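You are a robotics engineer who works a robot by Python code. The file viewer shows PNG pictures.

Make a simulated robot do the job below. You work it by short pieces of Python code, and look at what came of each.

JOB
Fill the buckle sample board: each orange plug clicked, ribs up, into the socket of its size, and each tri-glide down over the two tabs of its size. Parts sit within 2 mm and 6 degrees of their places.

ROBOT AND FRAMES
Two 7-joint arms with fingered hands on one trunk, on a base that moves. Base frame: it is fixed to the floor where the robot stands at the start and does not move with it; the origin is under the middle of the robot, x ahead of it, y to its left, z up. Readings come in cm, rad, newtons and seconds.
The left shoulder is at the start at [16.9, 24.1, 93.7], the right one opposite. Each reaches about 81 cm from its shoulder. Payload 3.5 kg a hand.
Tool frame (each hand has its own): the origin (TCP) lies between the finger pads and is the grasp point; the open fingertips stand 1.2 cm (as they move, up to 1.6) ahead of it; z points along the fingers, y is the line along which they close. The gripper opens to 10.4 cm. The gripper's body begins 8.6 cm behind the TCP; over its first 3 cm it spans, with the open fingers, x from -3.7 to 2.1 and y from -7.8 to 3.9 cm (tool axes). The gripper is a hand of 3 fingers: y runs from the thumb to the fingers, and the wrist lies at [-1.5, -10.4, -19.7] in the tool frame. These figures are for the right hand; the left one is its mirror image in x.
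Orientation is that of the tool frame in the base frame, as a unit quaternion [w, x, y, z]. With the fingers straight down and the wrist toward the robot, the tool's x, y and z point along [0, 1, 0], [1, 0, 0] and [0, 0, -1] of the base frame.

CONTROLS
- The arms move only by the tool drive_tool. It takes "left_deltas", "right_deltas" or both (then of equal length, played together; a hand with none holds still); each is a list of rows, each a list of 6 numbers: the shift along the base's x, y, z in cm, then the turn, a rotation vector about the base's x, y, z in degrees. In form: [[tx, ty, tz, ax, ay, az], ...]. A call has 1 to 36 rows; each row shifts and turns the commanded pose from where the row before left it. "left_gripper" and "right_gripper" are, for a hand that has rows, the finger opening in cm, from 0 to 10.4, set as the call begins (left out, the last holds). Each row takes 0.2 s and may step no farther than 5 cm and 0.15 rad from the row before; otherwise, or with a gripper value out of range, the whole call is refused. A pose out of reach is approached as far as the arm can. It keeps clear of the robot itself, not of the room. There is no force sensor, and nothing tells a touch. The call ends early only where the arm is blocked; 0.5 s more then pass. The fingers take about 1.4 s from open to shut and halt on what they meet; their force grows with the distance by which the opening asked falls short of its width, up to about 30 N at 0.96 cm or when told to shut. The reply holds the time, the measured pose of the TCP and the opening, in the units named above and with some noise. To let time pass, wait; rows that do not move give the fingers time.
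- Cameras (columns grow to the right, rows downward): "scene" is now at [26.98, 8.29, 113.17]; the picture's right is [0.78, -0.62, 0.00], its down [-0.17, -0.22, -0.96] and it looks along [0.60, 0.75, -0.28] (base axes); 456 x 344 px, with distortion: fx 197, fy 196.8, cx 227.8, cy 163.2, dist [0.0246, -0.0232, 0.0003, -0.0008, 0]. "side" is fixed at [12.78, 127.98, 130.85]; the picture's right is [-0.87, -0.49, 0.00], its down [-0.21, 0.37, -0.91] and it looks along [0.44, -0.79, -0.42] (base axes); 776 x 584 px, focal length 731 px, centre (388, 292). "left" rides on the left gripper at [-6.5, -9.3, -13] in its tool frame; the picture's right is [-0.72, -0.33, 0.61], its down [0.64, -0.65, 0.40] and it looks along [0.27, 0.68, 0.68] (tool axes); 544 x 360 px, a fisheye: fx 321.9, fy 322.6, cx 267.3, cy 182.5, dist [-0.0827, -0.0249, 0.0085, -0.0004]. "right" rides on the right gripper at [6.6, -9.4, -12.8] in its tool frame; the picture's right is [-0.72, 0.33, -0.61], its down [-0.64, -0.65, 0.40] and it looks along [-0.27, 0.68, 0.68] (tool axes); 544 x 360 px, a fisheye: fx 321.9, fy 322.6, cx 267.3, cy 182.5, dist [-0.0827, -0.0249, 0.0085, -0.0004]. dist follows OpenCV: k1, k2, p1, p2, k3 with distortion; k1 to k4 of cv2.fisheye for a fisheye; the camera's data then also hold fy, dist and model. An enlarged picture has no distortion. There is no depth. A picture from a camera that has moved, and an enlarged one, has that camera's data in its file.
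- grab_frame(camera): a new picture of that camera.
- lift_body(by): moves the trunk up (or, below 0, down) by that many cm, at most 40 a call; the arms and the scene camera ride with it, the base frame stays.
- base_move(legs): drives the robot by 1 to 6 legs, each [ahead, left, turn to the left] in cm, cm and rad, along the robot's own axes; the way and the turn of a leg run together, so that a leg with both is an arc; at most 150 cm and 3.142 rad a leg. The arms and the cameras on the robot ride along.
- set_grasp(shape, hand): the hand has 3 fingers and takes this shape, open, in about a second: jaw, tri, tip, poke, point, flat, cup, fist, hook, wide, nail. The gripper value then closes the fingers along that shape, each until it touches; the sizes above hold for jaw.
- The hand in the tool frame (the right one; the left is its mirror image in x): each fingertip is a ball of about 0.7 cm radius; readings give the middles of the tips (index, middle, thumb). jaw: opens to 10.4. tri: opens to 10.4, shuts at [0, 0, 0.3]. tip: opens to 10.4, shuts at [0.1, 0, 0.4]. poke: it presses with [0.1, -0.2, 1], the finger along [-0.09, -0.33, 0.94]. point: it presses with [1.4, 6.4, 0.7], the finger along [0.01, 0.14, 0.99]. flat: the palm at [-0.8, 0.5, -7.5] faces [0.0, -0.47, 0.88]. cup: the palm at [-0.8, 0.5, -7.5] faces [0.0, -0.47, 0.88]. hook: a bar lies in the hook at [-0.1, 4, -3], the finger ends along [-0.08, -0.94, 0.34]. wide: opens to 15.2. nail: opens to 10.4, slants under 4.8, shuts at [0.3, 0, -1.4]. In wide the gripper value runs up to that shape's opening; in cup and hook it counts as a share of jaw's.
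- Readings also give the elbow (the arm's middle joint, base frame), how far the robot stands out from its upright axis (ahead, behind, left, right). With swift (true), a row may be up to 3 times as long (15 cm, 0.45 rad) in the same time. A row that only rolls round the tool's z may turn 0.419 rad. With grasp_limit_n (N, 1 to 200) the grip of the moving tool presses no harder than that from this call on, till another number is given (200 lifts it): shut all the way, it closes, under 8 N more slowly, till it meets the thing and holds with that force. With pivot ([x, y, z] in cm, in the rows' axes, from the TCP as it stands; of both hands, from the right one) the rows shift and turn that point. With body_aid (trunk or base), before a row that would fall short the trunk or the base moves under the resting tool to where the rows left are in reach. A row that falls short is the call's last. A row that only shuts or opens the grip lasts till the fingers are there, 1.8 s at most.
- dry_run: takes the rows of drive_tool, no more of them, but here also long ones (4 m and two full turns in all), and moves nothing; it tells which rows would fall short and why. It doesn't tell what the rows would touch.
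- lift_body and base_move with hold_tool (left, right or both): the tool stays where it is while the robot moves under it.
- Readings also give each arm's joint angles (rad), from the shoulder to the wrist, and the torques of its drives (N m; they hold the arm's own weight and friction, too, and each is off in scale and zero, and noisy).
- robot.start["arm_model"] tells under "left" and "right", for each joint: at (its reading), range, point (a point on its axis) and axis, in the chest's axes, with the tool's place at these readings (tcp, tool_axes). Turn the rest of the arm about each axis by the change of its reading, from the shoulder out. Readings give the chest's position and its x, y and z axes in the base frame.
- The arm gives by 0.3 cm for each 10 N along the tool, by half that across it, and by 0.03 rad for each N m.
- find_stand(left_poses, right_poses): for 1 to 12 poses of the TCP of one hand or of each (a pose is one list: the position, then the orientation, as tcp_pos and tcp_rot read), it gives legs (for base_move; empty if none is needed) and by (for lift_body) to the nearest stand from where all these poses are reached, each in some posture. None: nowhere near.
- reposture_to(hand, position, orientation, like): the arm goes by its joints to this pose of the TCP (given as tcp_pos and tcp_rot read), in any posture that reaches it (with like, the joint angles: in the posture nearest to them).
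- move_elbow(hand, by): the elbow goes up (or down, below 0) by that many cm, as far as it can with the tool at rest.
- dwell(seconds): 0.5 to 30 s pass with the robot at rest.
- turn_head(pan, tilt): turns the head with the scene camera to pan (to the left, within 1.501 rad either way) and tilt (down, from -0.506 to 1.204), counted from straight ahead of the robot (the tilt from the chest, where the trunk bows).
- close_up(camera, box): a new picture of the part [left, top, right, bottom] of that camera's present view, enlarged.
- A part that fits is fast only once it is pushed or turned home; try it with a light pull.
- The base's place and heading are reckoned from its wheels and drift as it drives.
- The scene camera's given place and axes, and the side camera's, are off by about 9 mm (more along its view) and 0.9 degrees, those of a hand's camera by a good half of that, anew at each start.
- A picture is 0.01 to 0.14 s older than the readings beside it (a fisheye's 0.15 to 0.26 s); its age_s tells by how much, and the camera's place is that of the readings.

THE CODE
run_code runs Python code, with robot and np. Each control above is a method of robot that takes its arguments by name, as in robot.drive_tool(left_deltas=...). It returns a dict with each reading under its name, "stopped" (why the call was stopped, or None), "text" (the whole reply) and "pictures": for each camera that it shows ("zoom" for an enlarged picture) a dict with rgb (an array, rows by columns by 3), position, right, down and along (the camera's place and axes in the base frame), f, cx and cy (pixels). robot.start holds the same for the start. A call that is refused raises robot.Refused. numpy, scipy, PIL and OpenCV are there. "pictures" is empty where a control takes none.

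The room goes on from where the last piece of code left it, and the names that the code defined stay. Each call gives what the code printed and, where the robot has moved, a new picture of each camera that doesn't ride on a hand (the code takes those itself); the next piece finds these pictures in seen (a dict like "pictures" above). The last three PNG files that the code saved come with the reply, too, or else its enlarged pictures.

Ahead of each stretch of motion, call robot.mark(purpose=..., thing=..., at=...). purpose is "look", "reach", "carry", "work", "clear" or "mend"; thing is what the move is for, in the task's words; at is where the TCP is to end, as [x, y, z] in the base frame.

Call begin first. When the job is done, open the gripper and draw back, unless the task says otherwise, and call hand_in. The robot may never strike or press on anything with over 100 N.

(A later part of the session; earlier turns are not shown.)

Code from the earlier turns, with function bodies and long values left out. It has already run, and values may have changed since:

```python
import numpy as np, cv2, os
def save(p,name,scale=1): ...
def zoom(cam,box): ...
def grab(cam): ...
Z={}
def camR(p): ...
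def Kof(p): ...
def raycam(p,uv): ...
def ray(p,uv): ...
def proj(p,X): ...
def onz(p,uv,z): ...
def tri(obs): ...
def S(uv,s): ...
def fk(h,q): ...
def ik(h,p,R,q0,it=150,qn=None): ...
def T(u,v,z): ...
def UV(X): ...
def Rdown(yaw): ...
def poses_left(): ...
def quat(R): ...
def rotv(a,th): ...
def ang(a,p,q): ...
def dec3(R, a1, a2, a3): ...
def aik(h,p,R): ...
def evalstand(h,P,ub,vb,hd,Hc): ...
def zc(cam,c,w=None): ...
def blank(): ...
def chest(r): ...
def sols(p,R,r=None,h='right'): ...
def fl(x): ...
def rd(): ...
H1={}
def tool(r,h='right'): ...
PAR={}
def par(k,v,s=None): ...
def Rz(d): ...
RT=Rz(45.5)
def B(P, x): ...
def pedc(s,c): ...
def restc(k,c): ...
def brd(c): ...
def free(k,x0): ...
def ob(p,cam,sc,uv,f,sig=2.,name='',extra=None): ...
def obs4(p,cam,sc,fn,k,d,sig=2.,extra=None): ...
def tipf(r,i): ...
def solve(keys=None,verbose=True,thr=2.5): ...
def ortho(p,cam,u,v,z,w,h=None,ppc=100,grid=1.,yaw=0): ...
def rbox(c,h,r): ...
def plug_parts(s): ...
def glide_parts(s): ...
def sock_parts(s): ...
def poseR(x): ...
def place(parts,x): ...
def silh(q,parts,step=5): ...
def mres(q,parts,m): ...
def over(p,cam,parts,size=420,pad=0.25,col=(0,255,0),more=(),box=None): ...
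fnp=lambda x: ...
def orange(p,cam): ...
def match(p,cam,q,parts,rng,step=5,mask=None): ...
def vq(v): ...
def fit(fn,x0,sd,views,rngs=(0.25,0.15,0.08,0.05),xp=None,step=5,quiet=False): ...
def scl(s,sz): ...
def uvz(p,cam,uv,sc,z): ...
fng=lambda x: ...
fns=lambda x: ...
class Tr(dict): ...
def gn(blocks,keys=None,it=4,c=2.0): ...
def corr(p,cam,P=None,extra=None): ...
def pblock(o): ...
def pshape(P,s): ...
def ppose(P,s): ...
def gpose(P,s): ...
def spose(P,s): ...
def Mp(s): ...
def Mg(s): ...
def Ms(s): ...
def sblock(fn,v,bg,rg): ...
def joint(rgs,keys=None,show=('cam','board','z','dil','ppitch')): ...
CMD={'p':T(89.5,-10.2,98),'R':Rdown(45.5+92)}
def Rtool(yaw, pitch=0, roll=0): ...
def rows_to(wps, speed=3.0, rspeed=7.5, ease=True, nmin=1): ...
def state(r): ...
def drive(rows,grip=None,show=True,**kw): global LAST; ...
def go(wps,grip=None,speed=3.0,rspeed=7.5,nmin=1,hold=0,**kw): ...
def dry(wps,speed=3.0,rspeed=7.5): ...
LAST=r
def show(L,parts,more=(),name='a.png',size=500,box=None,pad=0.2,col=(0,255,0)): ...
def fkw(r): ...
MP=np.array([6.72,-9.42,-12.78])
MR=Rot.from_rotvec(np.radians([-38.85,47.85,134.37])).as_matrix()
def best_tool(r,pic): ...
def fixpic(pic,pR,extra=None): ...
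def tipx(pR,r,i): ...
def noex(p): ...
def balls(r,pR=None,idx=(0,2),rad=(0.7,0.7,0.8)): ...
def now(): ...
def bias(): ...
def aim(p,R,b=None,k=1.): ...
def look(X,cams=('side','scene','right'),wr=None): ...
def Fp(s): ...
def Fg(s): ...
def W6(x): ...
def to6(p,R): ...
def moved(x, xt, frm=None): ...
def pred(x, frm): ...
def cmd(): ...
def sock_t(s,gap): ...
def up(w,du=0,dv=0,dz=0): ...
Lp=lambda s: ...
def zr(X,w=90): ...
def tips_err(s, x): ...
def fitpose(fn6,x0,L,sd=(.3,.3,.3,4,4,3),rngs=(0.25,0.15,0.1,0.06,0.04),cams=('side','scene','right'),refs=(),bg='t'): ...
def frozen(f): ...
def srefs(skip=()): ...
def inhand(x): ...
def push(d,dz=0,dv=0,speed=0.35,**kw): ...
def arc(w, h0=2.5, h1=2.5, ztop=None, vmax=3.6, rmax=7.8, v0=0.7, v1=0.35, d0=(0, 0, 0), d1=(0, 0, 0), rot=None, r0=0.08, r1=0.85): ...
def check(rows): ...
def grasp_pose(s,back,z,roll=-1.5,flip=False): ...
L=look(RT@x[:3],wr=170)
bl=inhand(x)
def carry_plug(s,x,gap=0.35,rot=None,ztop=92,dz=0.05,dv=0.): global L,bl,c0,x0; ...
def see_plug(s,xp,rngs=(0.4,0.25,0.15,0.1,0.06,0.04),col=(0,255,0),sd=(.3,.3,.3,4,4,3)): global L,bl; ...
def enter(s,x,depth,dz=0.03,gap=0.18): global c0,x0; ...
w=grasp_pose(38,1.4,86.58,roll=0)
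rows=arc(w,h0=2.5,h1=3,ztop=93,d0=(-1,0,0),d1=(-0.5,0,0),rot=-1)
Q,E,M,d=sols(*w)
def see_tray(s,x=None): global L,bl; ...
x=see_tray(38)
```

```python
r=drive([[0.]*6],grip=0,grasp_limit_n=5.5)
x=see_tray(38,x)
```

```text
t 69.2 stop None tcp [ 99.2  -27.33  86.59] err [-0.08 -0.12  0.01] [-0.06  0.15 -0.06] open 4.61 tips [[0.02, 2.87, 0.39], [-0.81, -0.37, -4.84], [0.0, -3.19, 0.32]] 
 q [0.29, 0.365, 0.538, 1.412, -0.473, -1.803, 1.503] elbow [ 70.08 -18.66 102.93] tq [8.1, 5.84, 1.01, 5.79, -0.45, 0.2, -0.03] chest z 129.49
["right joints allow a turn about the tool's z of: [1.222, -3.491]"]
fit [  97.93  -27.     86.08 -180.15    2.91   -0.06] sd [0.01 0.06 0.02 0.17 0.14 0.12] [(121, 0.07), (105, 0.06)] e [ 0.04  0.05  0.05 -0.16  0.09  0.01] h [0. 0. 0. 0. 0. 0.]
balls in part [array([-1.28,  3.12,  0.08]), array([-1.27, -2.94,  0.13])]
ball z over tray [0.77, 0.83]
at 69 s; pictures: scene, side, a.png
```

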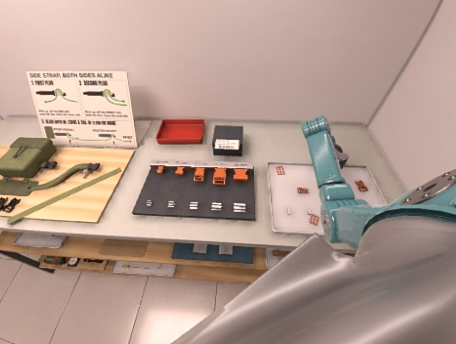

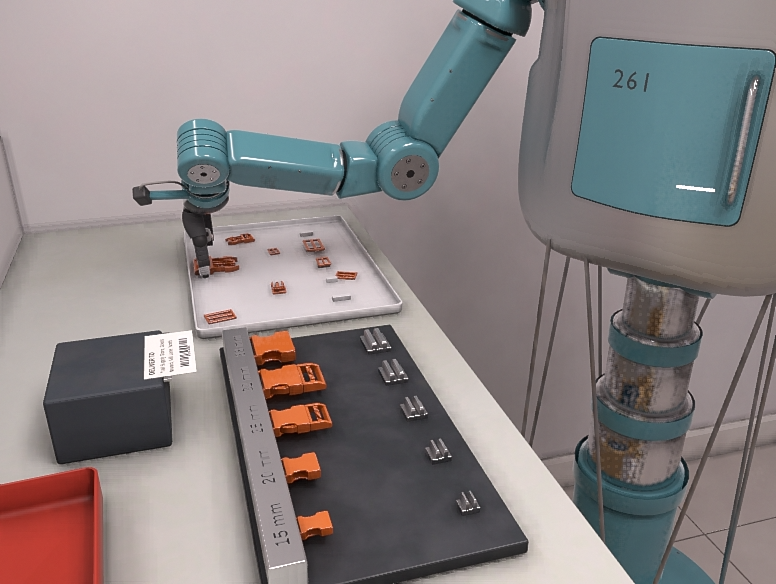

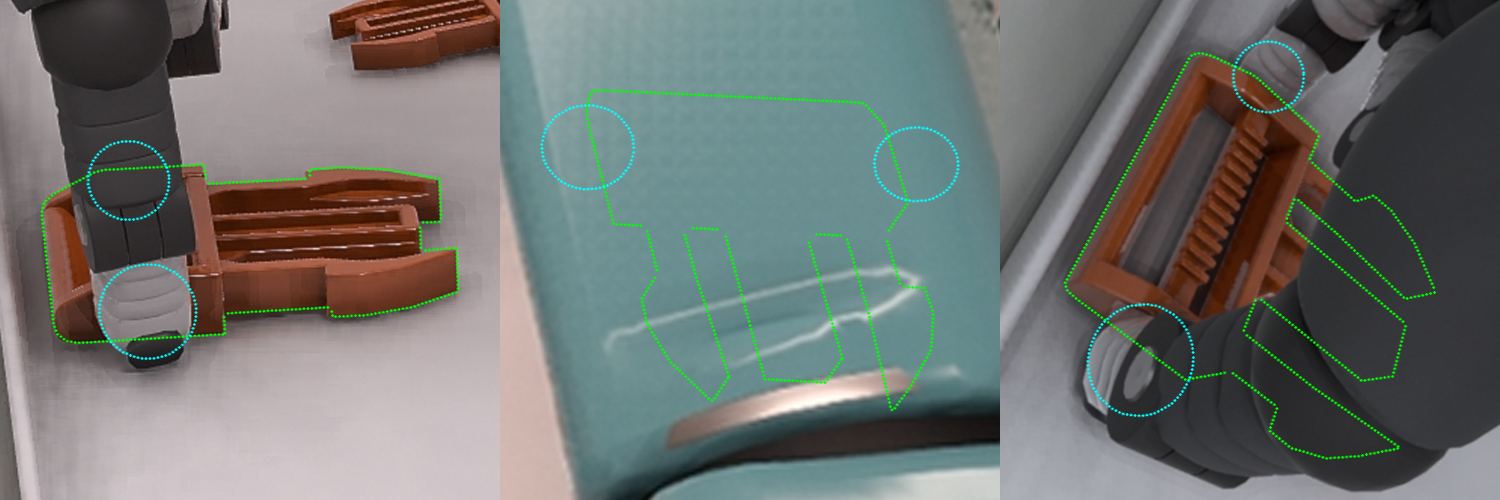

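```python
x[1]=-27.15;x[2]=86.02;x[4]=2.5
x=carry_plug(38,x,gap=0.55,rot=1,ztop=92.5)
```

```text
29 rows: every row is in reach
t 75.4 stop None tcp [84.72  5.34 88.92] err [0.12 0.05 0.01] [ 0.05 -0.16  0.14] open 4.57 tips [[0.02, 2.87, 0.39], [-0.85, -0.26, -5.7], [0.0, -3.19, 0.32]] 
 q [0.072, 0.815, -0.26, 1.96, 1.063, -1.073, -0.546] elbow [ 71.19 -29.24 108.17] tq [7.33, 4.95, 5.44, 4.54, 0.3, 0.53, -0.04] chest z 129.5
["right joints allow a turn about the tool's z of: [1.92, -3.142]"]
fit [86.05  5.3  88.42  1.13  1.88 -0.  ] sd [0.01 0.01 0.01 0.13 0.14 0.12] [(145, 0.05), (120, 0.17), (105, 0.04), (13, 0.15), (42, 0.11)] e [ 0.06  0.01 -0.04 -0.02  0.18 -0.12] h [ 0.01 -0.01  0.01  0.    0.01 -0.01]
tip [-0.48  0.06 -0.07] front [-4.48  0.04  0.07] yaw,pitch,roll [ 0.35  1.88 -0.  ]
balls in part [array([-1.27,  2.97,  0.07]), array([-1.28, -3.09,  0.12])]
at 75 s; pictures: scene, side, a.png
```

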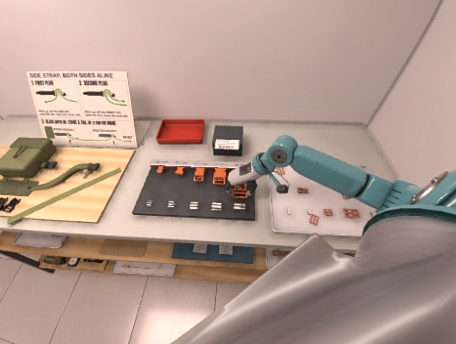

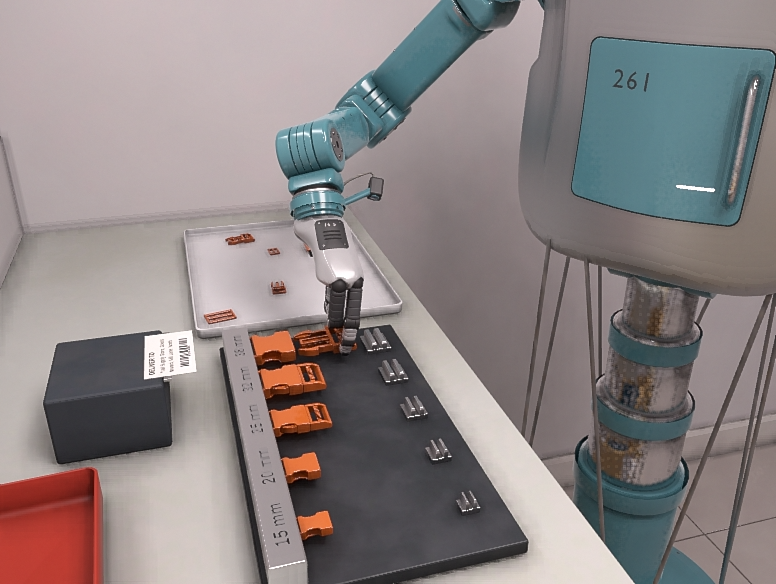

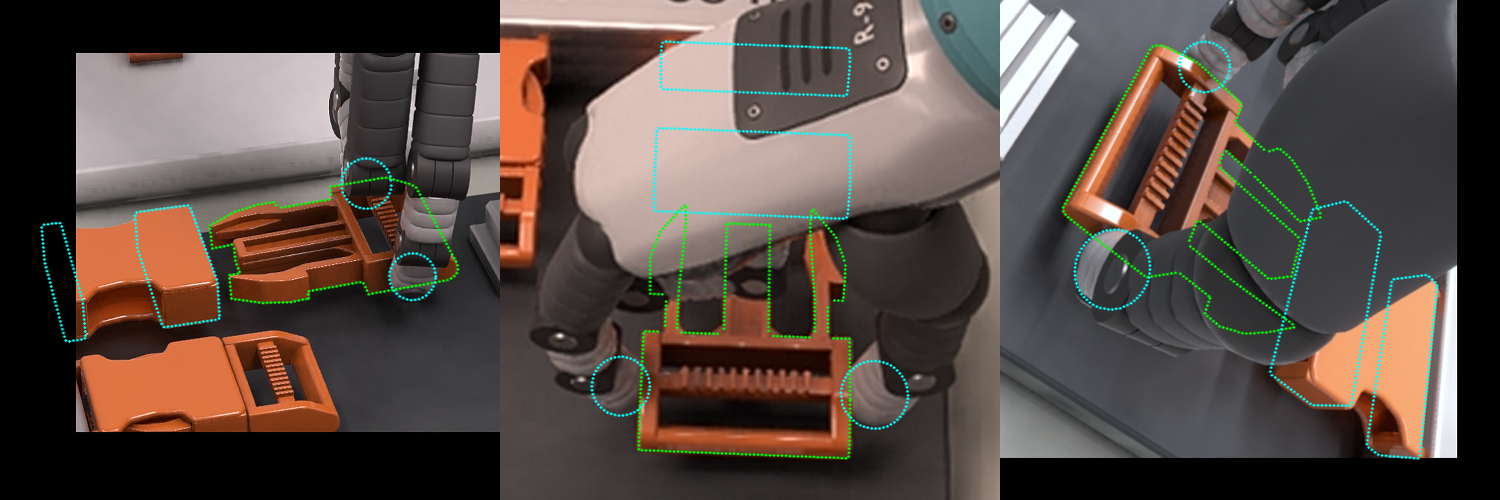

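```python
x=enter(38,x,1.1,dz=0.02,gap=0.25)
```

```text
t 76.9 stop None tcp [86.    5.14 88.94] err [-0.16 -0.15  0.12] [0.19 0.03 0.13] open 4.58 tips [[0.02, 2.87, 0.39], [-0.85, -0.26, -5.7], [0.11, -3.24, 0.31]] 
 q [0.086, 0.817, -0.258, 1.934, 1.056, -1.056, -0.567] elbow [ 71.43 -29.19 108.33] tq [7.41, 5.63, 7.21, 3.98, -0.16, 0.74, -0.12] chest z 129.5
["right joints allow a turn about the tool's z of: [1.745, -3.142]"]
fit [87.34  5.25 88.41  0.81  0.41  0.59] sd [0.01 0.01 0.01 0.13 0.16 0.12] [(94, 0.08), (104, 0.12), (107, 0.04), (13, 0.14), (43, 0.12)] e [ 0.08 -0.    0.02  0.01  0.22 -0.04] h [ 0.01 -0.   -0.    0.    0.01 -0.  ]
tip [ 0.81 -0.03  0.02] front [-3.2  -0.04  0.05] yaw,pitch,roll [0.03 0.41 0.59]
balls in part [array([-1.25,  2.88,  0.11]), array([-1.38, -3.23,  0.21])]
at 77 s; pictures: scene, side, a.png
```

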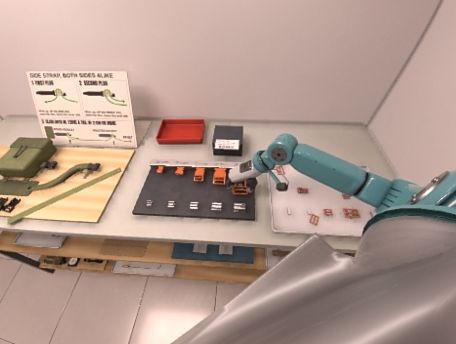

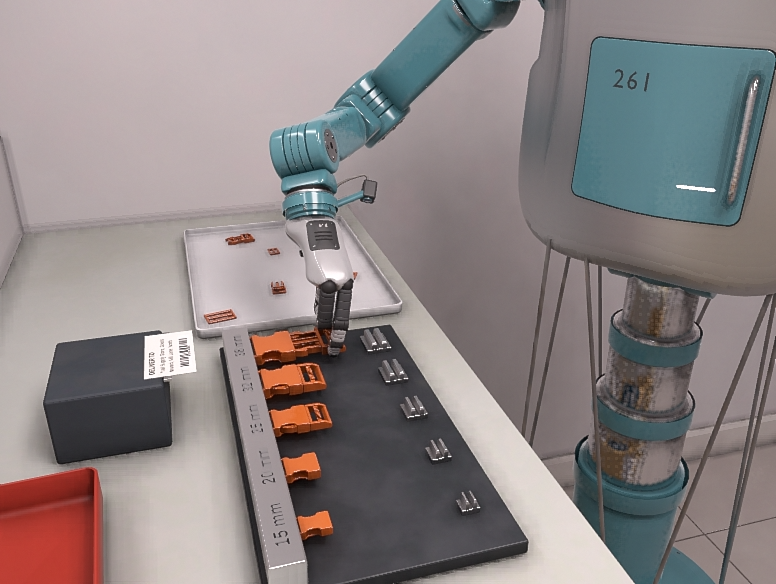

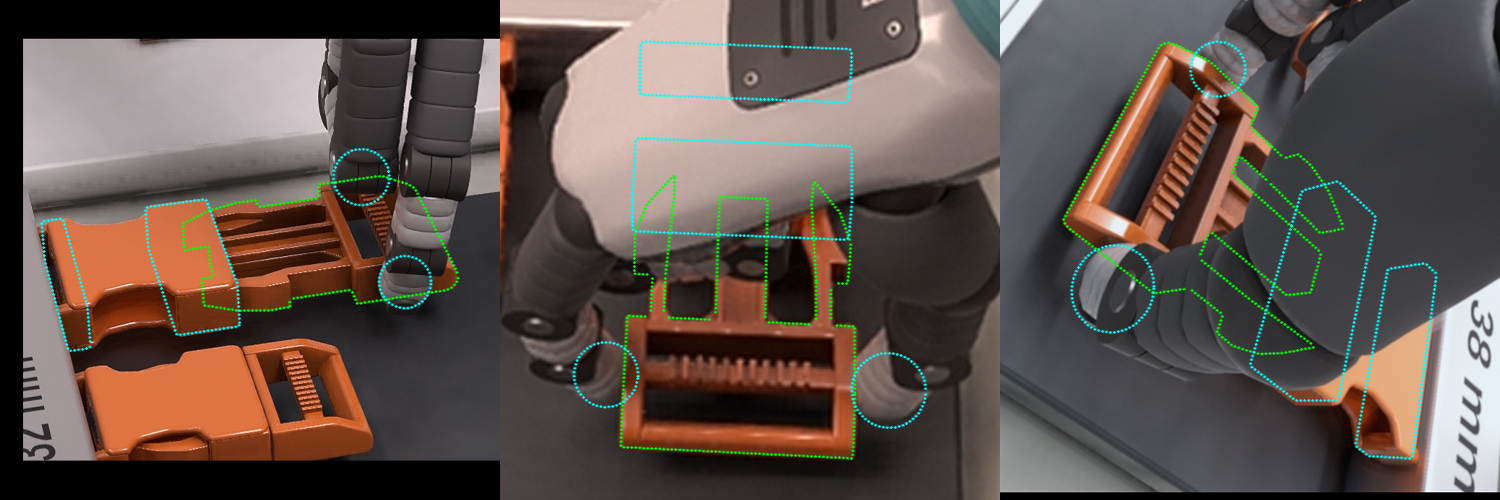

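```python
r=push(4.1,-0.05,0.05,grip=0,grasp_limit_n=18,speed=0.42)
x=see_plug(38,spose(PAR,38),col=None)
```

```text
t 79.3 stop None tcp [89.79  5.28 88.8 ] err [-0.47 -0.12  0.03] [0.1  0.43 0.38] open 4.2 tips [[0.08, 2.67, 0.38], [-0.9, -0.22, -5.8], [0.4, -3.16, 0.24]] 
 q [0.199, 0.805, -0.279, 1.78, 1.143, -1.077, -0.677] elbow [ 73.44 -27.34 108.57] tq [12.39, 6.91, 11.43, 1.75, -1.58, 1.96, -0.37] chest z 129.58
["right joints allow a turn about the tool's z of: [2.269, -2.793]"]
fit [90.48  5.27 88.32  0.1  -0.36  0.81] sd [0.01 0.01 0.01 0.14 0.24 0.23] [(49, 0.06), (74, 0.2), (83, 0.04), (6, 0.26), (43, 0.09), (2, 0.12)] e [-0.01 -0.05 -0.09  0.09  0.04  0.1 ] h [ 0.02 -0.   -0.   -0.01  0.01 -0.01]
tip [ 3.95 -0.1  -0.01] front [-0.06 -0.05 -0.04] yaw,pitch,roll [-0.68 -0.36  0.81]
balls in part [array([-0.8 ,  2.84,  0.06]), array([-1.06, -2.99,  0.24])]
at 79 s; pictures: scene, side, a.png
```

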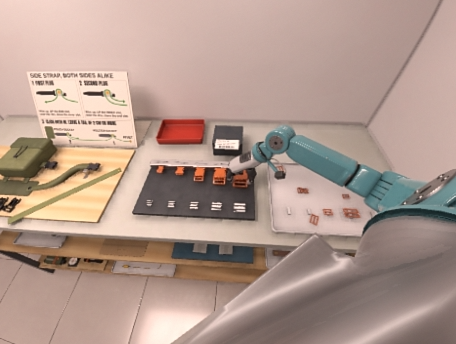

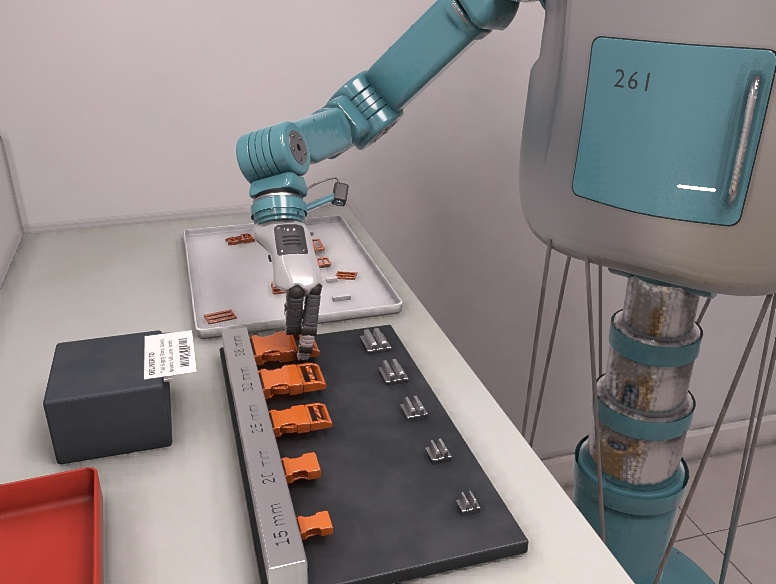

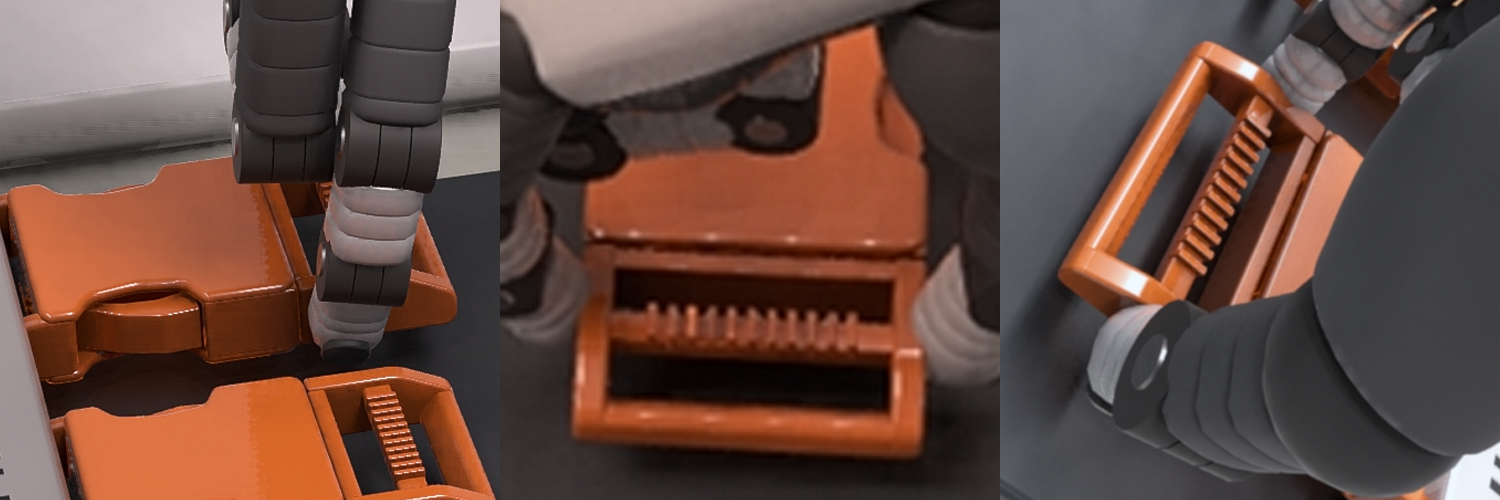

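```python
r=push(-1.15,0.0,speed=0.6)
x=see_plug(38,spose(PAR,38),col=None)
Wl={'a':zc('side',(60,215),130),'b':zc('scene',(385,110),110)}
save(np.hstack([cv2.resize(Wl['a']['rgb'],(776,584)),cv2.resize(Wl['b']['rgb'],(767,584),interpolation=cv2.INTER_CUBIC)]),'b.png');print(Wl['b']['rgb'].shape)
```

```text
t 80.7 stop None tcp [89.37  5.41 88.77] err [0.26 0.04 0.  ] [ 0.23 -0.22 -0.49] open 4.17 tips [[-0.15, 2.77, 0.34], [-0.9, -0.22, -5.8], [-0.12, -3.12, 0.3]] 
 q [0.169, 0.808, -0.272, 1.819, 1.112, -1.061, -0.644] elbow [ 73.05 -27.88 108.2 ] tq [6.35, 4.73, 4.77, 5.39, 0.64, 0.05, 0.0] chest z 129.5
["right joints allow a turn about the tool's z of: [2.094, -2.967]"]
fit [90.47  5.29 88.34  0.54 -0.64  1.04] sd [0.01 0.01 0.01 0.16 0.26 0.26] [(41, 0.08), (77, 0.3), (81, 0.04), (4, 0.25), (43, 0.14)] e [ 0.05  0.02 -0.07 -0.1   0.26 -0.03] h [ 0.01 -0.    0.   -0.    0.01 -0.01]
tip [ 3.94 -0.05  0.02] front [-0.07 -0.03 -0.02] yaw,pitch,roll [-0.24 -0.64  1.04]
balls in part [array([-0.95,  2.94,  0.07]), array([-1.04, -2.95,  0.18])]
(347, 456, 3)
at 81 s; pictures: scene, side, a.png, b.png
```

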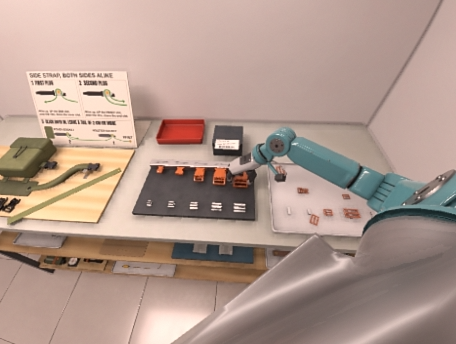

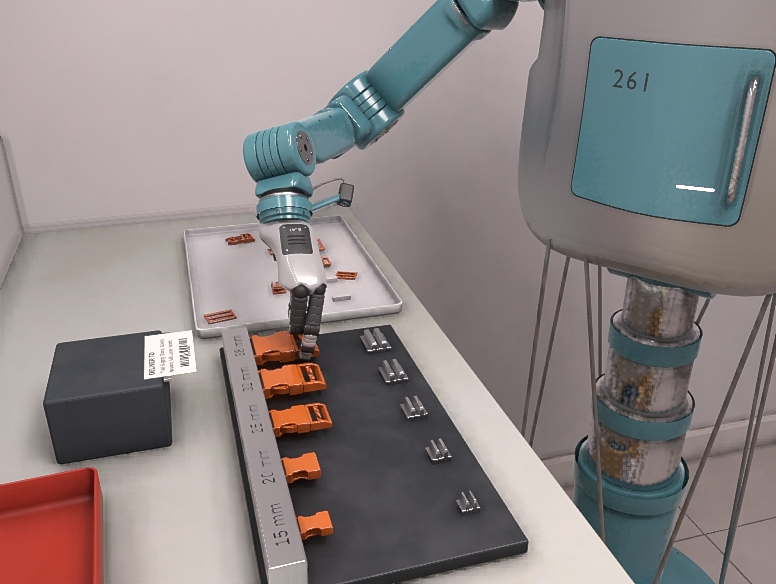

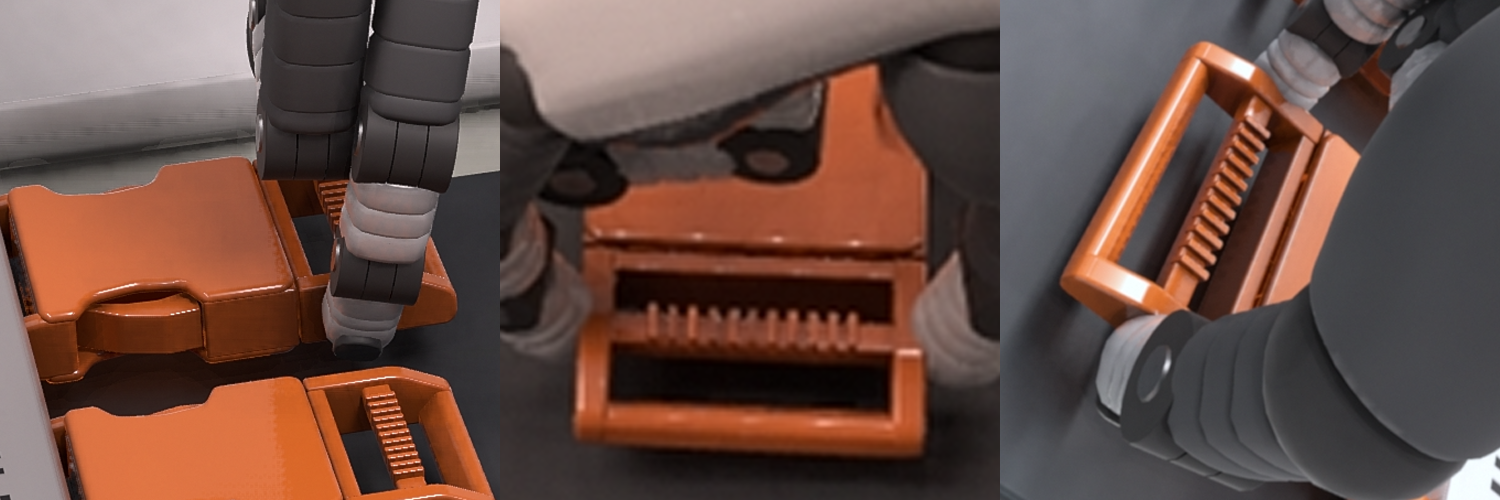

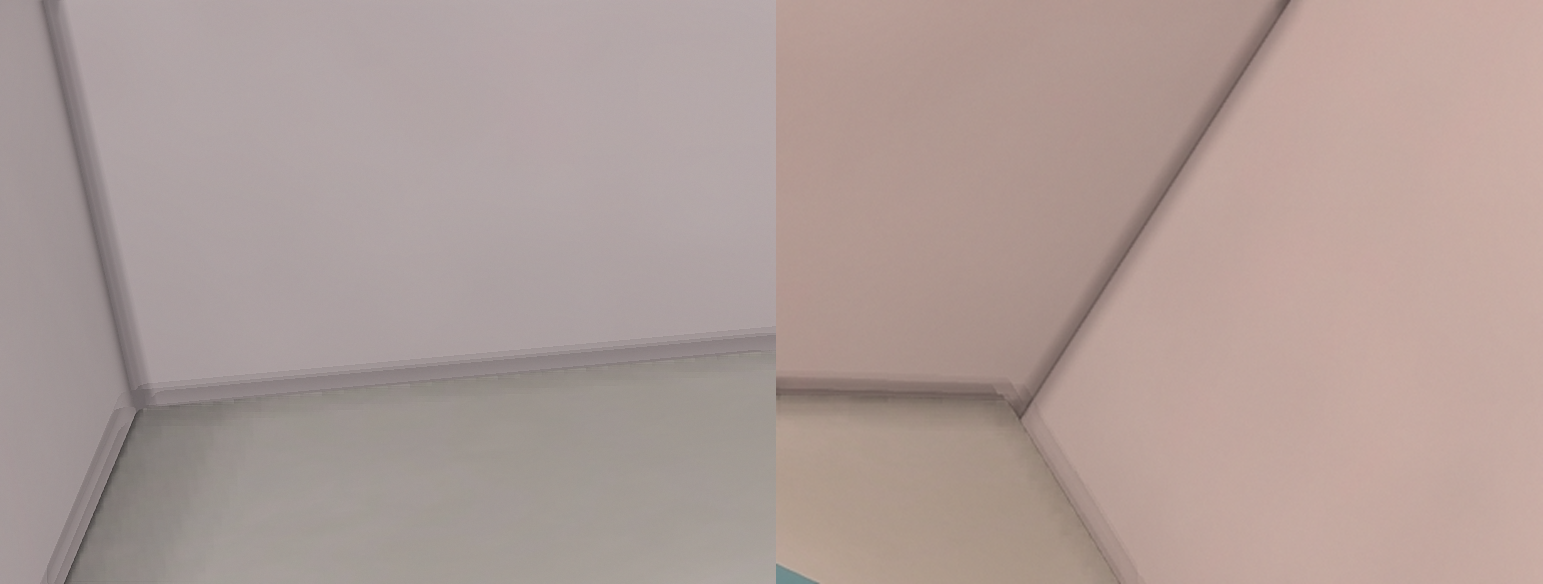

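```python
qa=corr(Wl['a'],'side');qb=corr(Wl['b'],'scene');sb=767/456
def plane(q,uvs):
    d=ray(q,uvs);n=np.cross(d[0],d[1]);n/=np.linalg.norm(n);return n,n@q['position']
n1,d1=plane(qa,[(44,0),(133,400)]);n2,d2=plane(qb,np.array([(1290-776,0),(1020-776,418)])/sb)
for z in(85,105):
    xy=np.linalg.solve([n1[:2],n2[:2]],[d1-n1[2]*z,d2-n2[2]*z]);print('corner',UV(np.r_[xy,z]))
print('table end',UV(onz(qa,[(138,410),(760,351)],85.3)),UV(onz(qb,np.array([(1005-776,396),(1120-776,583)])/sb,85.3)))
print('floor',UV(onz(corr(Z['m'],'side'),[(180,311),(470,250),(717,198)],0)))
w=grasp_pose(20,0.85,86.55,roll=0);print('wrist',UV(w[0]+w[1]@[-1.5,-10.4,-19.7]),'cam',UV(w[0]+w[1]@MP))
Q,E,M,d=sols(*w);c,Rc=chest(LAST)
for i in range(len(M)):
    if M[i]>0.15 and Q[i,5]<0 and i%3==0:
        _,_,pts,ax=fk('right',Q[i]);a=UV(Rc@ax[5]);print(Q[i],E[i],round(M[i],2),'j6 axis',a,'reach to -V',round(3.7*abs(a[1])+3.3*np.sqrt(1-a[1]**2),1))
blank()
```

```text
corner [129.51 -54.23  85.  ]
corner [129.45 -54.24 105.  ]
table end [[128.77 -51.14  85.3 ]
 [111.44 -51.52  85.3 ]] [[128.76 -51.74  85.3 ]
 [110.43 -51.98  85.3 ]]
floor [[ 12.24 -54.25   0.  ]
 [-19.93 -54.6    0.  ]
 [-49.57 -54.93   0.  ]]
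wrist [ 94.52 -47.8  106.25] cam [ 86.25 -48.13  99.33]
[-0.38  1.35 -0.25  0.74  2.57 -1.34 -2.31] [ 73.31 -37.69 121.45] 0.29 j6 axis [-0.57 -0.69 -0.44] reach to -V 4.9
[-0.42  1.27 -0.02  0.74  2.36 -1.39 -2.25] [ 72.35 -37.91 120.16] 0.5 j6 axis [-0.52 -0.71 -0.47] reach to -V 5.0
[-0.4   1.2   0.16  0.74  2.16 -1.45 -2.2 ] [ 71.54 -37.86 118.74] 0.56 j6 axis [-0.48 -0.73 -0.49] reach to -V 5.0
[-0.36  1.13  0.32  0.74  1.97 -1.52 -2.16] [ 70.94 -37.54 117.26] 0.49 j6 axis [-0.45 -0.74 -0.5 ] reach to -V 5.0
[-0.3   1.06  0.46  0.74  1.77 -1.59 -2.14] [ 70.56 -36.96 115.79] 0.42 j6 axis [-0.42 -0.75 -0.51] reach to -V 5.0
[-0.23  1.    0.6   0.74  1.58 -1.67 -2.13] [ 70.42 -36.15 114.38] 0.34 j6 axis [-0.42 -0.75 -0.51] reach to -V 5.0
[-0.15  0.94  0.73  0.74  1.38 -1.75 -2.14] [ 70.54 -35.15 113.1 ] 0.26 j6 axis [-0.42 -0.75 -0.51] reach to -V 5.0
[-0.06  0.89  0.86  0.74  1.18 -1.82 -2.16] [ 70.89 -33.99 112.  ] 0.18 j6 axis [-0.44 -0.74 -0.5 ] reach to -V 5.0
at 81 s; pictures: z.png
```

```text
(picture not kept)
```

```python
def release(thing,opening,dz=2.6,du=-0.6,dv=0):
    c=cmd();robot.mark(purpose='clear',thing=thing,at=fl(c[0]+T(du,dv,dz)))
    rows=[[0.]*6,[0.]*6,[0.]*6]+[fl(np.r_[T(du,dv,dz)*f,0,0,0]) for f in(0.2,0.35,0.45)]
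    return drive(rows,grip=opening,show=False)
release('38 mm plug',5.7)
w=grasp_pose(20,0.9,86.55,roll=0.5)
rows=arc(w,h0=0.6,h1=3,ztop=92.2,d1=(-0.5,1.5,0),v0=1.5)
if check(rows):
    robot.mark(purpose='reach',thing='20 mm plug',at=fl(w[0]))
    r=drive(rows,grip=3.8)
    x=see_tray(20)
```

```text
18 rows: every row is in reach
t 87.6 stop None tcp [ 91.34 -37.79  86.7 ] err [-0.01 -0.02  0.15] [ 0.17  0.19 -0.16] open 3.79 tips [[-0.06, 2.56, 0.35], [-0.98, -0.39, -4.69], [0.01, -2.66, 0.31]] 
 q [-0.305, 1.07, 0.442, 0.744, 1.787, -1.58, -2.135] elbow [ 70.44 -36.81 115.78] tq [1.25, 9.75, 4.9, 1.91, 0.28, -0.1, -0.01] chest z 129.67
["right joints allow a turn about the tool's z of: [1.396, -1.047]"]
fit [ 92.24 -37.71  85.8    9.01   2.5   -0.28] sd [0.01 0.05 0.02 0.23 0.17 0.19] [(65, 0.04), (41, 0.07), (79, 0.05)] e [ 0.02 -0.    0.07  0.09 -0.02 -0.06] h [ 0.02 -0.   -0.01  0.    0.02 -0.  ]
balls in part [array([-0.8 ,  2.69,  0.56]), array([-0.87, -2.53,  0.59])]
ball z over tray [0.93, 1.0]
at 88 s; pictures: scene, side, a.png
```

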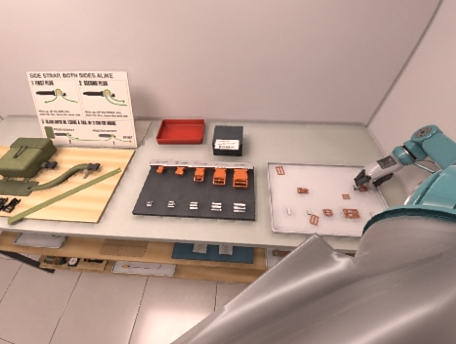

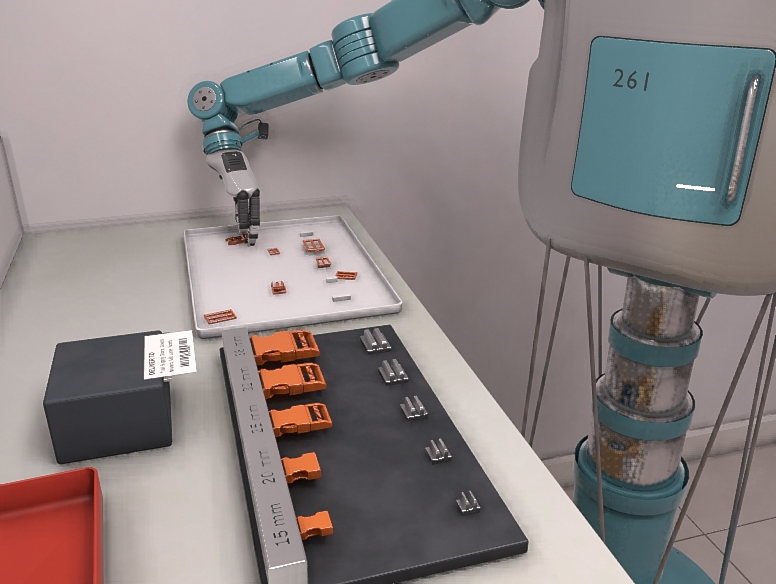

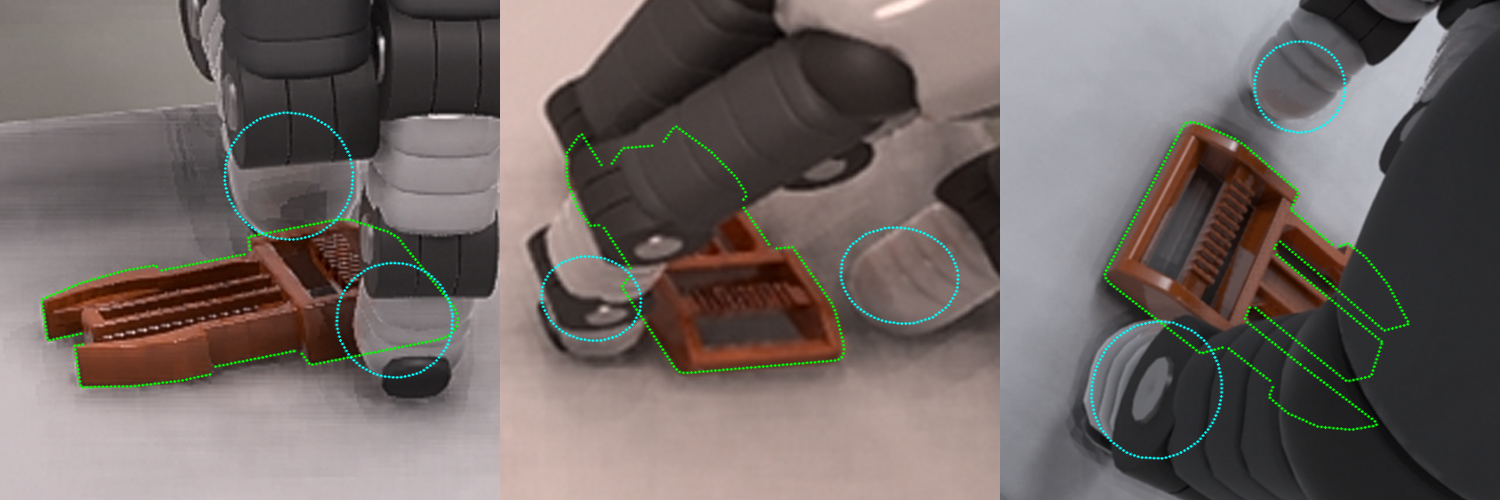

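```python
def now2(pic=None):
    pic=pic or L['right'];q=corr(pic,'right');p0=dict(pic);p0.pop('extra',None);q0=corr(p0,'right')
    D=camR(q)@camR(q0).T;R=camR(pic)@MR.T;p=pic['position']-R@MP
    return q['position']+D@(p-q0['position']),D@R
def inhand(x):
    pR=now2();bl=balls(LAST,pR);pp,RR=W6(x);print('balls in part',[RR.T@(b.mean(0)-pp) for b in bl],'tcp by eye',UV(pR[0]),'minus cmd',UV(pR[0]-CMD['p']));return bl
bl=inhand(x);print([round(float(b.mean(0)[2]-PAR['ztray'][0]),2) for b in bl])
show(L,Fp(20)(x),[(bl,(0,255,255))])
```

```text
balls in part [array([-0.78,  2.77,  0.53]), array([-0.85, -2.45,  0.56])] tcp by eye [ 91.4  -37.62  86.71] minus cmd [0.06 0.16 0.16]
[0.9, 0.96]
at 88 s; pictures: a.png
```

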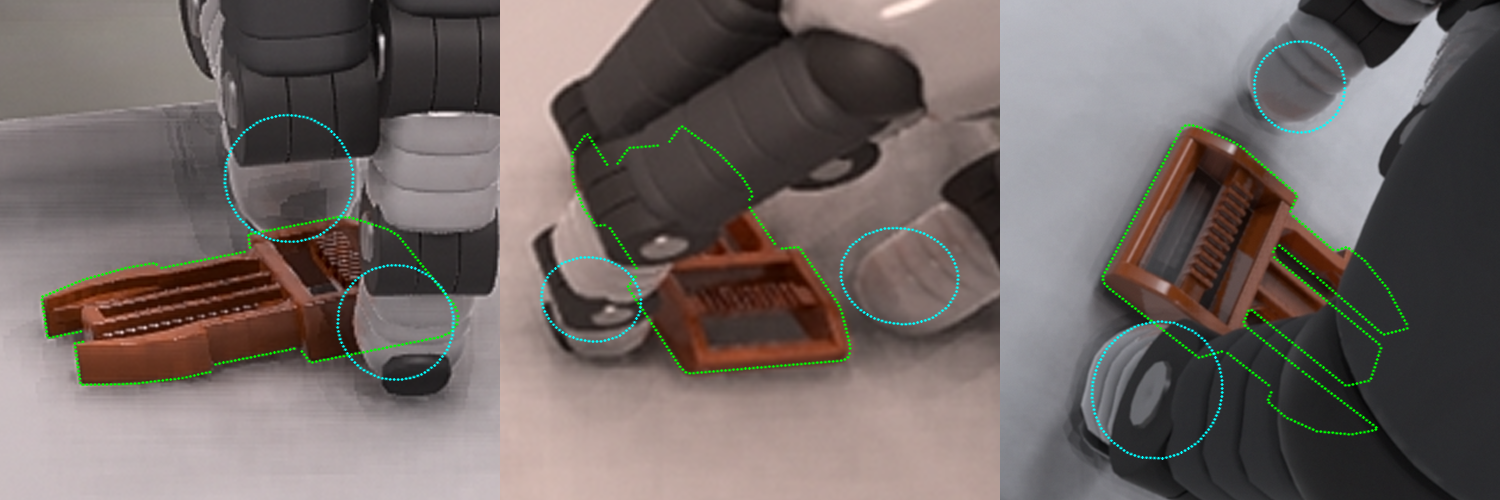

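```python
r=go([up(cmd(),0.05,-0.05,-0.14)],speed=1,show=False)
r=drive([[0.]*6],grip=0,grasp_limit_n=3)
x=see_tray(20,x)
```

```text
t 88.7 stop None tcp [ 91.45 -37.68  86.69] err [0.05 0.15 0.28] [ 0.28  0.15 -0.16] open 2.0 tips [[-0.06, 2.12, 0.48], [-0.98, -0.39, -4.69], [0.03, -1.79, 0.34]] 
 q [-0.3, 1.072, 0.442, 0.738, 1.789, -1.583, -2.136] elbow [ 70.56 -37.06 115.98] tq [1.29, 8.86, 3.4, 0.3, -0.31, 0.33, -0.13] chest z 129.72
["right joints allow a turn about the tool's z of: [1.396, -1.047]"]
fit [ 92.24 -37.42  85.82   6.53  -0.15  -0.4 ] sd [0.01 0.05 0.02 0.22 0.19 0.19] [(57, 0.04), (38, 0.08), (70, 0.06)] e [-0.03 -0.03  0.04  0.08 -0.13  0.09] h [ 0.01 -0.   -0.01  0.01  0.01 -0.  ]
balls in part [array([-0.94,  2.07,  0.37]), array([-0.86, -1.84,  0.49])] tcp by eye [ 91.35 -37.57  86.65] minus cmd [-0.05  0.26  0.24]
ball z over tray [0.72, 0.87]
at 89 s; pictures: scene, side, a.png
```

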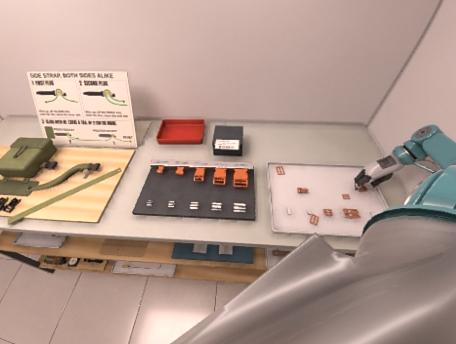

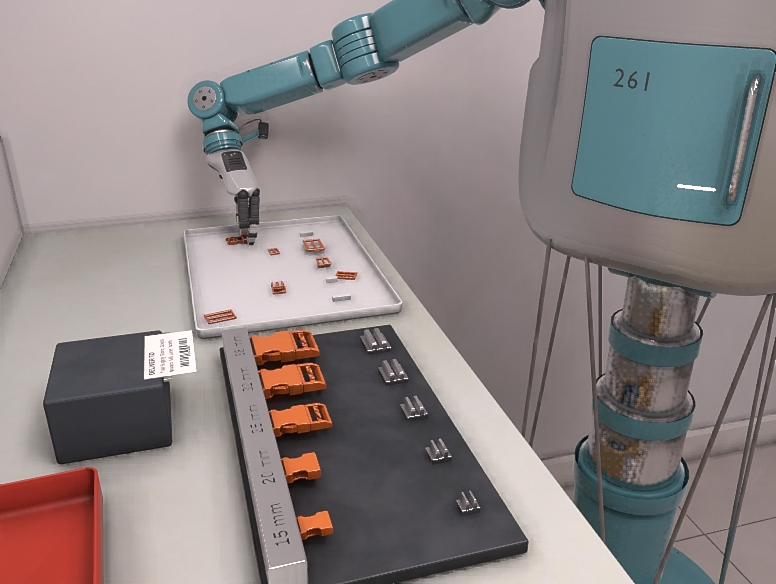

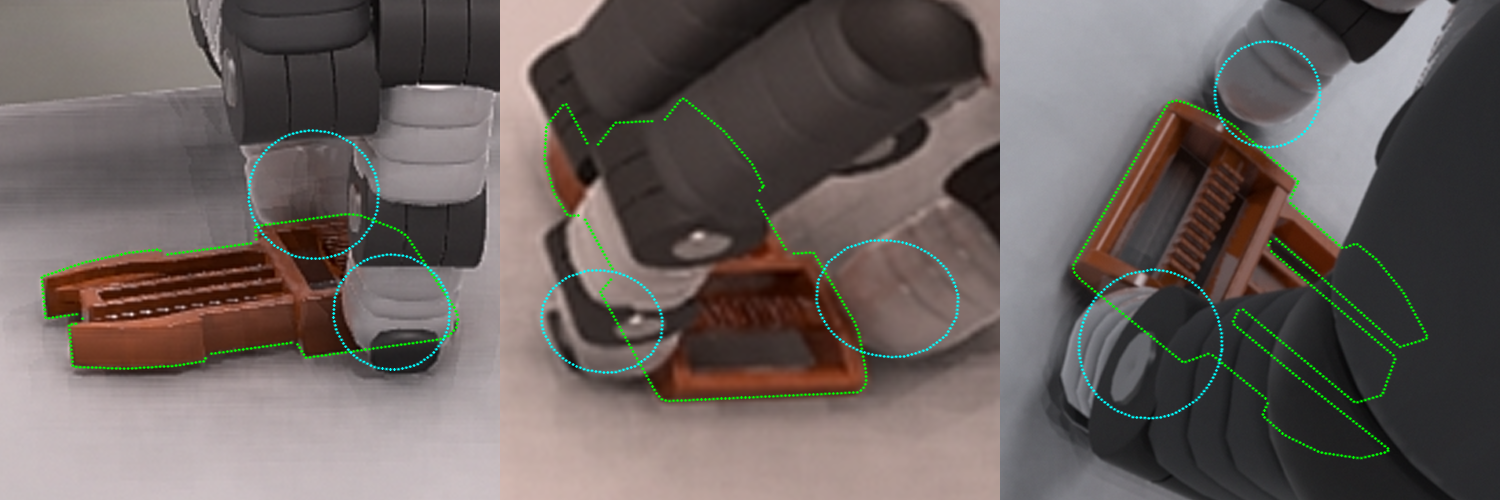

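```python
r=drive([[0,0,0.16,0,0,0],[0.]*6],grip=0,grasp_limit_n=3)
x=see_tray(20,x)
```

```text
t 89.3 stop None tcp [ 91.43 -37.89  86.66] err [ 0.04 -0.06  0.09] [ 0.17  0.19 -0.05] open 2.25 tips [[-0.05, 1.8, 0.38], [-0.87, -0.4, -5.14], [0.01, -1.84, 0.29]] 
 q [-0.305, 1.072, 0.445, 0.742, 1.789, -1.581, -2.135] elbow [ 70.56 -36.95 116.12] tq [1.2, 8.99, 4.51, 1.78, 0.17, -0.01, -0.04] chest z 129.61
["right joints allow a turn about the tool's z of: [1.396, -1.047]"]
fit [ 92.28 -37.67  85.84   7.45   0.01   0.67] sd [0.01 0.05 0.02 0.22 0.2  0.2 ] [(57, 0.09), (40, 0.08), (81, 0.07)] e [-0.03 -0.03  0.04  0.13 -0.2   0.05] h [ 0.   -0.01 -0.    0.01  0.   -0.  ]
balls in part [array([-0.91,  1.81,  0.38]), array([-0.87, -1.83,  0.53])] tcp by eye [ 91.37 -37.79  86.63] minus cmd [-0.02  0.04  0.06]
ball z over tray [0.8, 0.9]
at 89 s; pictures: scene, side, a.png
```

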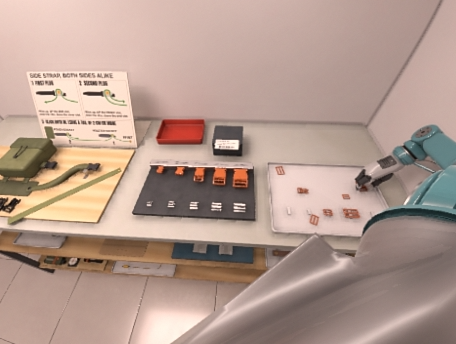

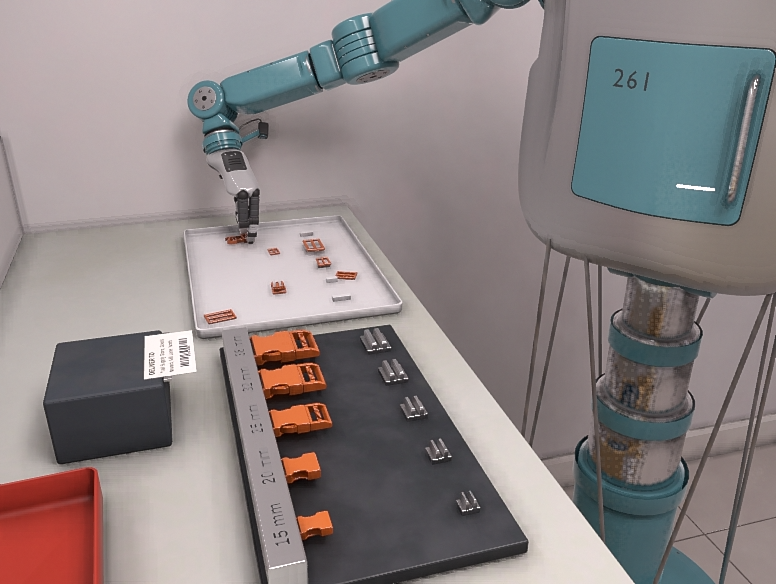

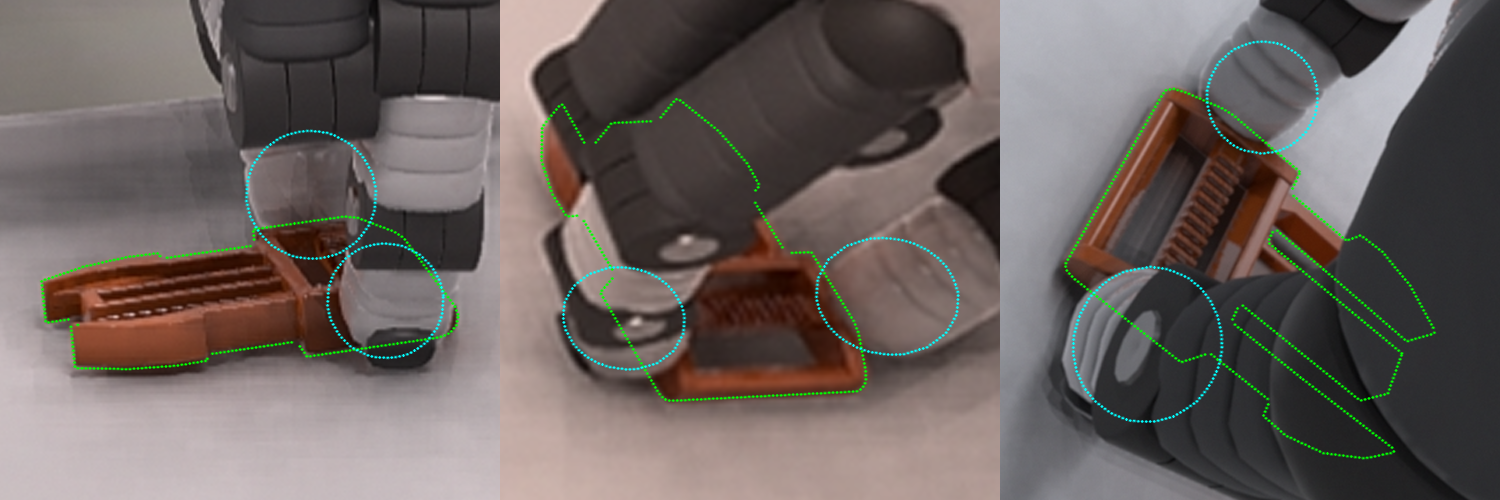

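```python
robot.mark(purpose='carry',thing='20 mm plug',at=fl(T(87.9,27.9,89.1)))
c0=cmd();x0=x.copy()
r=drive([[0,0,0.3,0,0,0],fl(np.r_[T(0,0.1,0.6),0,0,0])])
x=see_tray(20,pred(x0,c0))
```

```text
t 90.2 stop None tcp [ 91.44 -37.65  87.49] err [0.04 0.07 0.02] [ 0.06  0.22 -0.05] open 2.13 tips [[-0.03, 1.37, 0.29], [-0.79, -0.41, -5.29], [-0.03, -1.52, 0.24]] 
 q [-0.358, 1.075, 0.487, 0.792, 1.798, -1.583, -2.101] elbow [ 69.95 -37.55 116.27] tq [2.29, 9.28, 4.52, 1.33, 0.33, -0.25, -0.05] chest z 129.62
["right joints allow a turn about the tool's z of: [5.585, -1.047]"]
fit [ 92.06 -37.47  86.25  13.44   2.96   0.2 ] sd [0.01 0.05 0.03 0.4  0.52 0.72] [(3, 0.01), (53, 0.13), (30, 0.04)] e [-0.03  0.02 -0.02 -0.15 -0.13  0.07] h [-0.01 -0.01  0.01  0.03 -0.01 -0.  ]
balls in part [array([-0.55,  1.26,  0.85]), array([-0.78, -1.62,  0.93])] tcp by eye [ 91.46 -37.72  87.43] minus cmd [ 0.06  0.01 -0.04]
ball z over tray [1.68, 1.76]
at 91 s; pictures: scene, side, a.png
```

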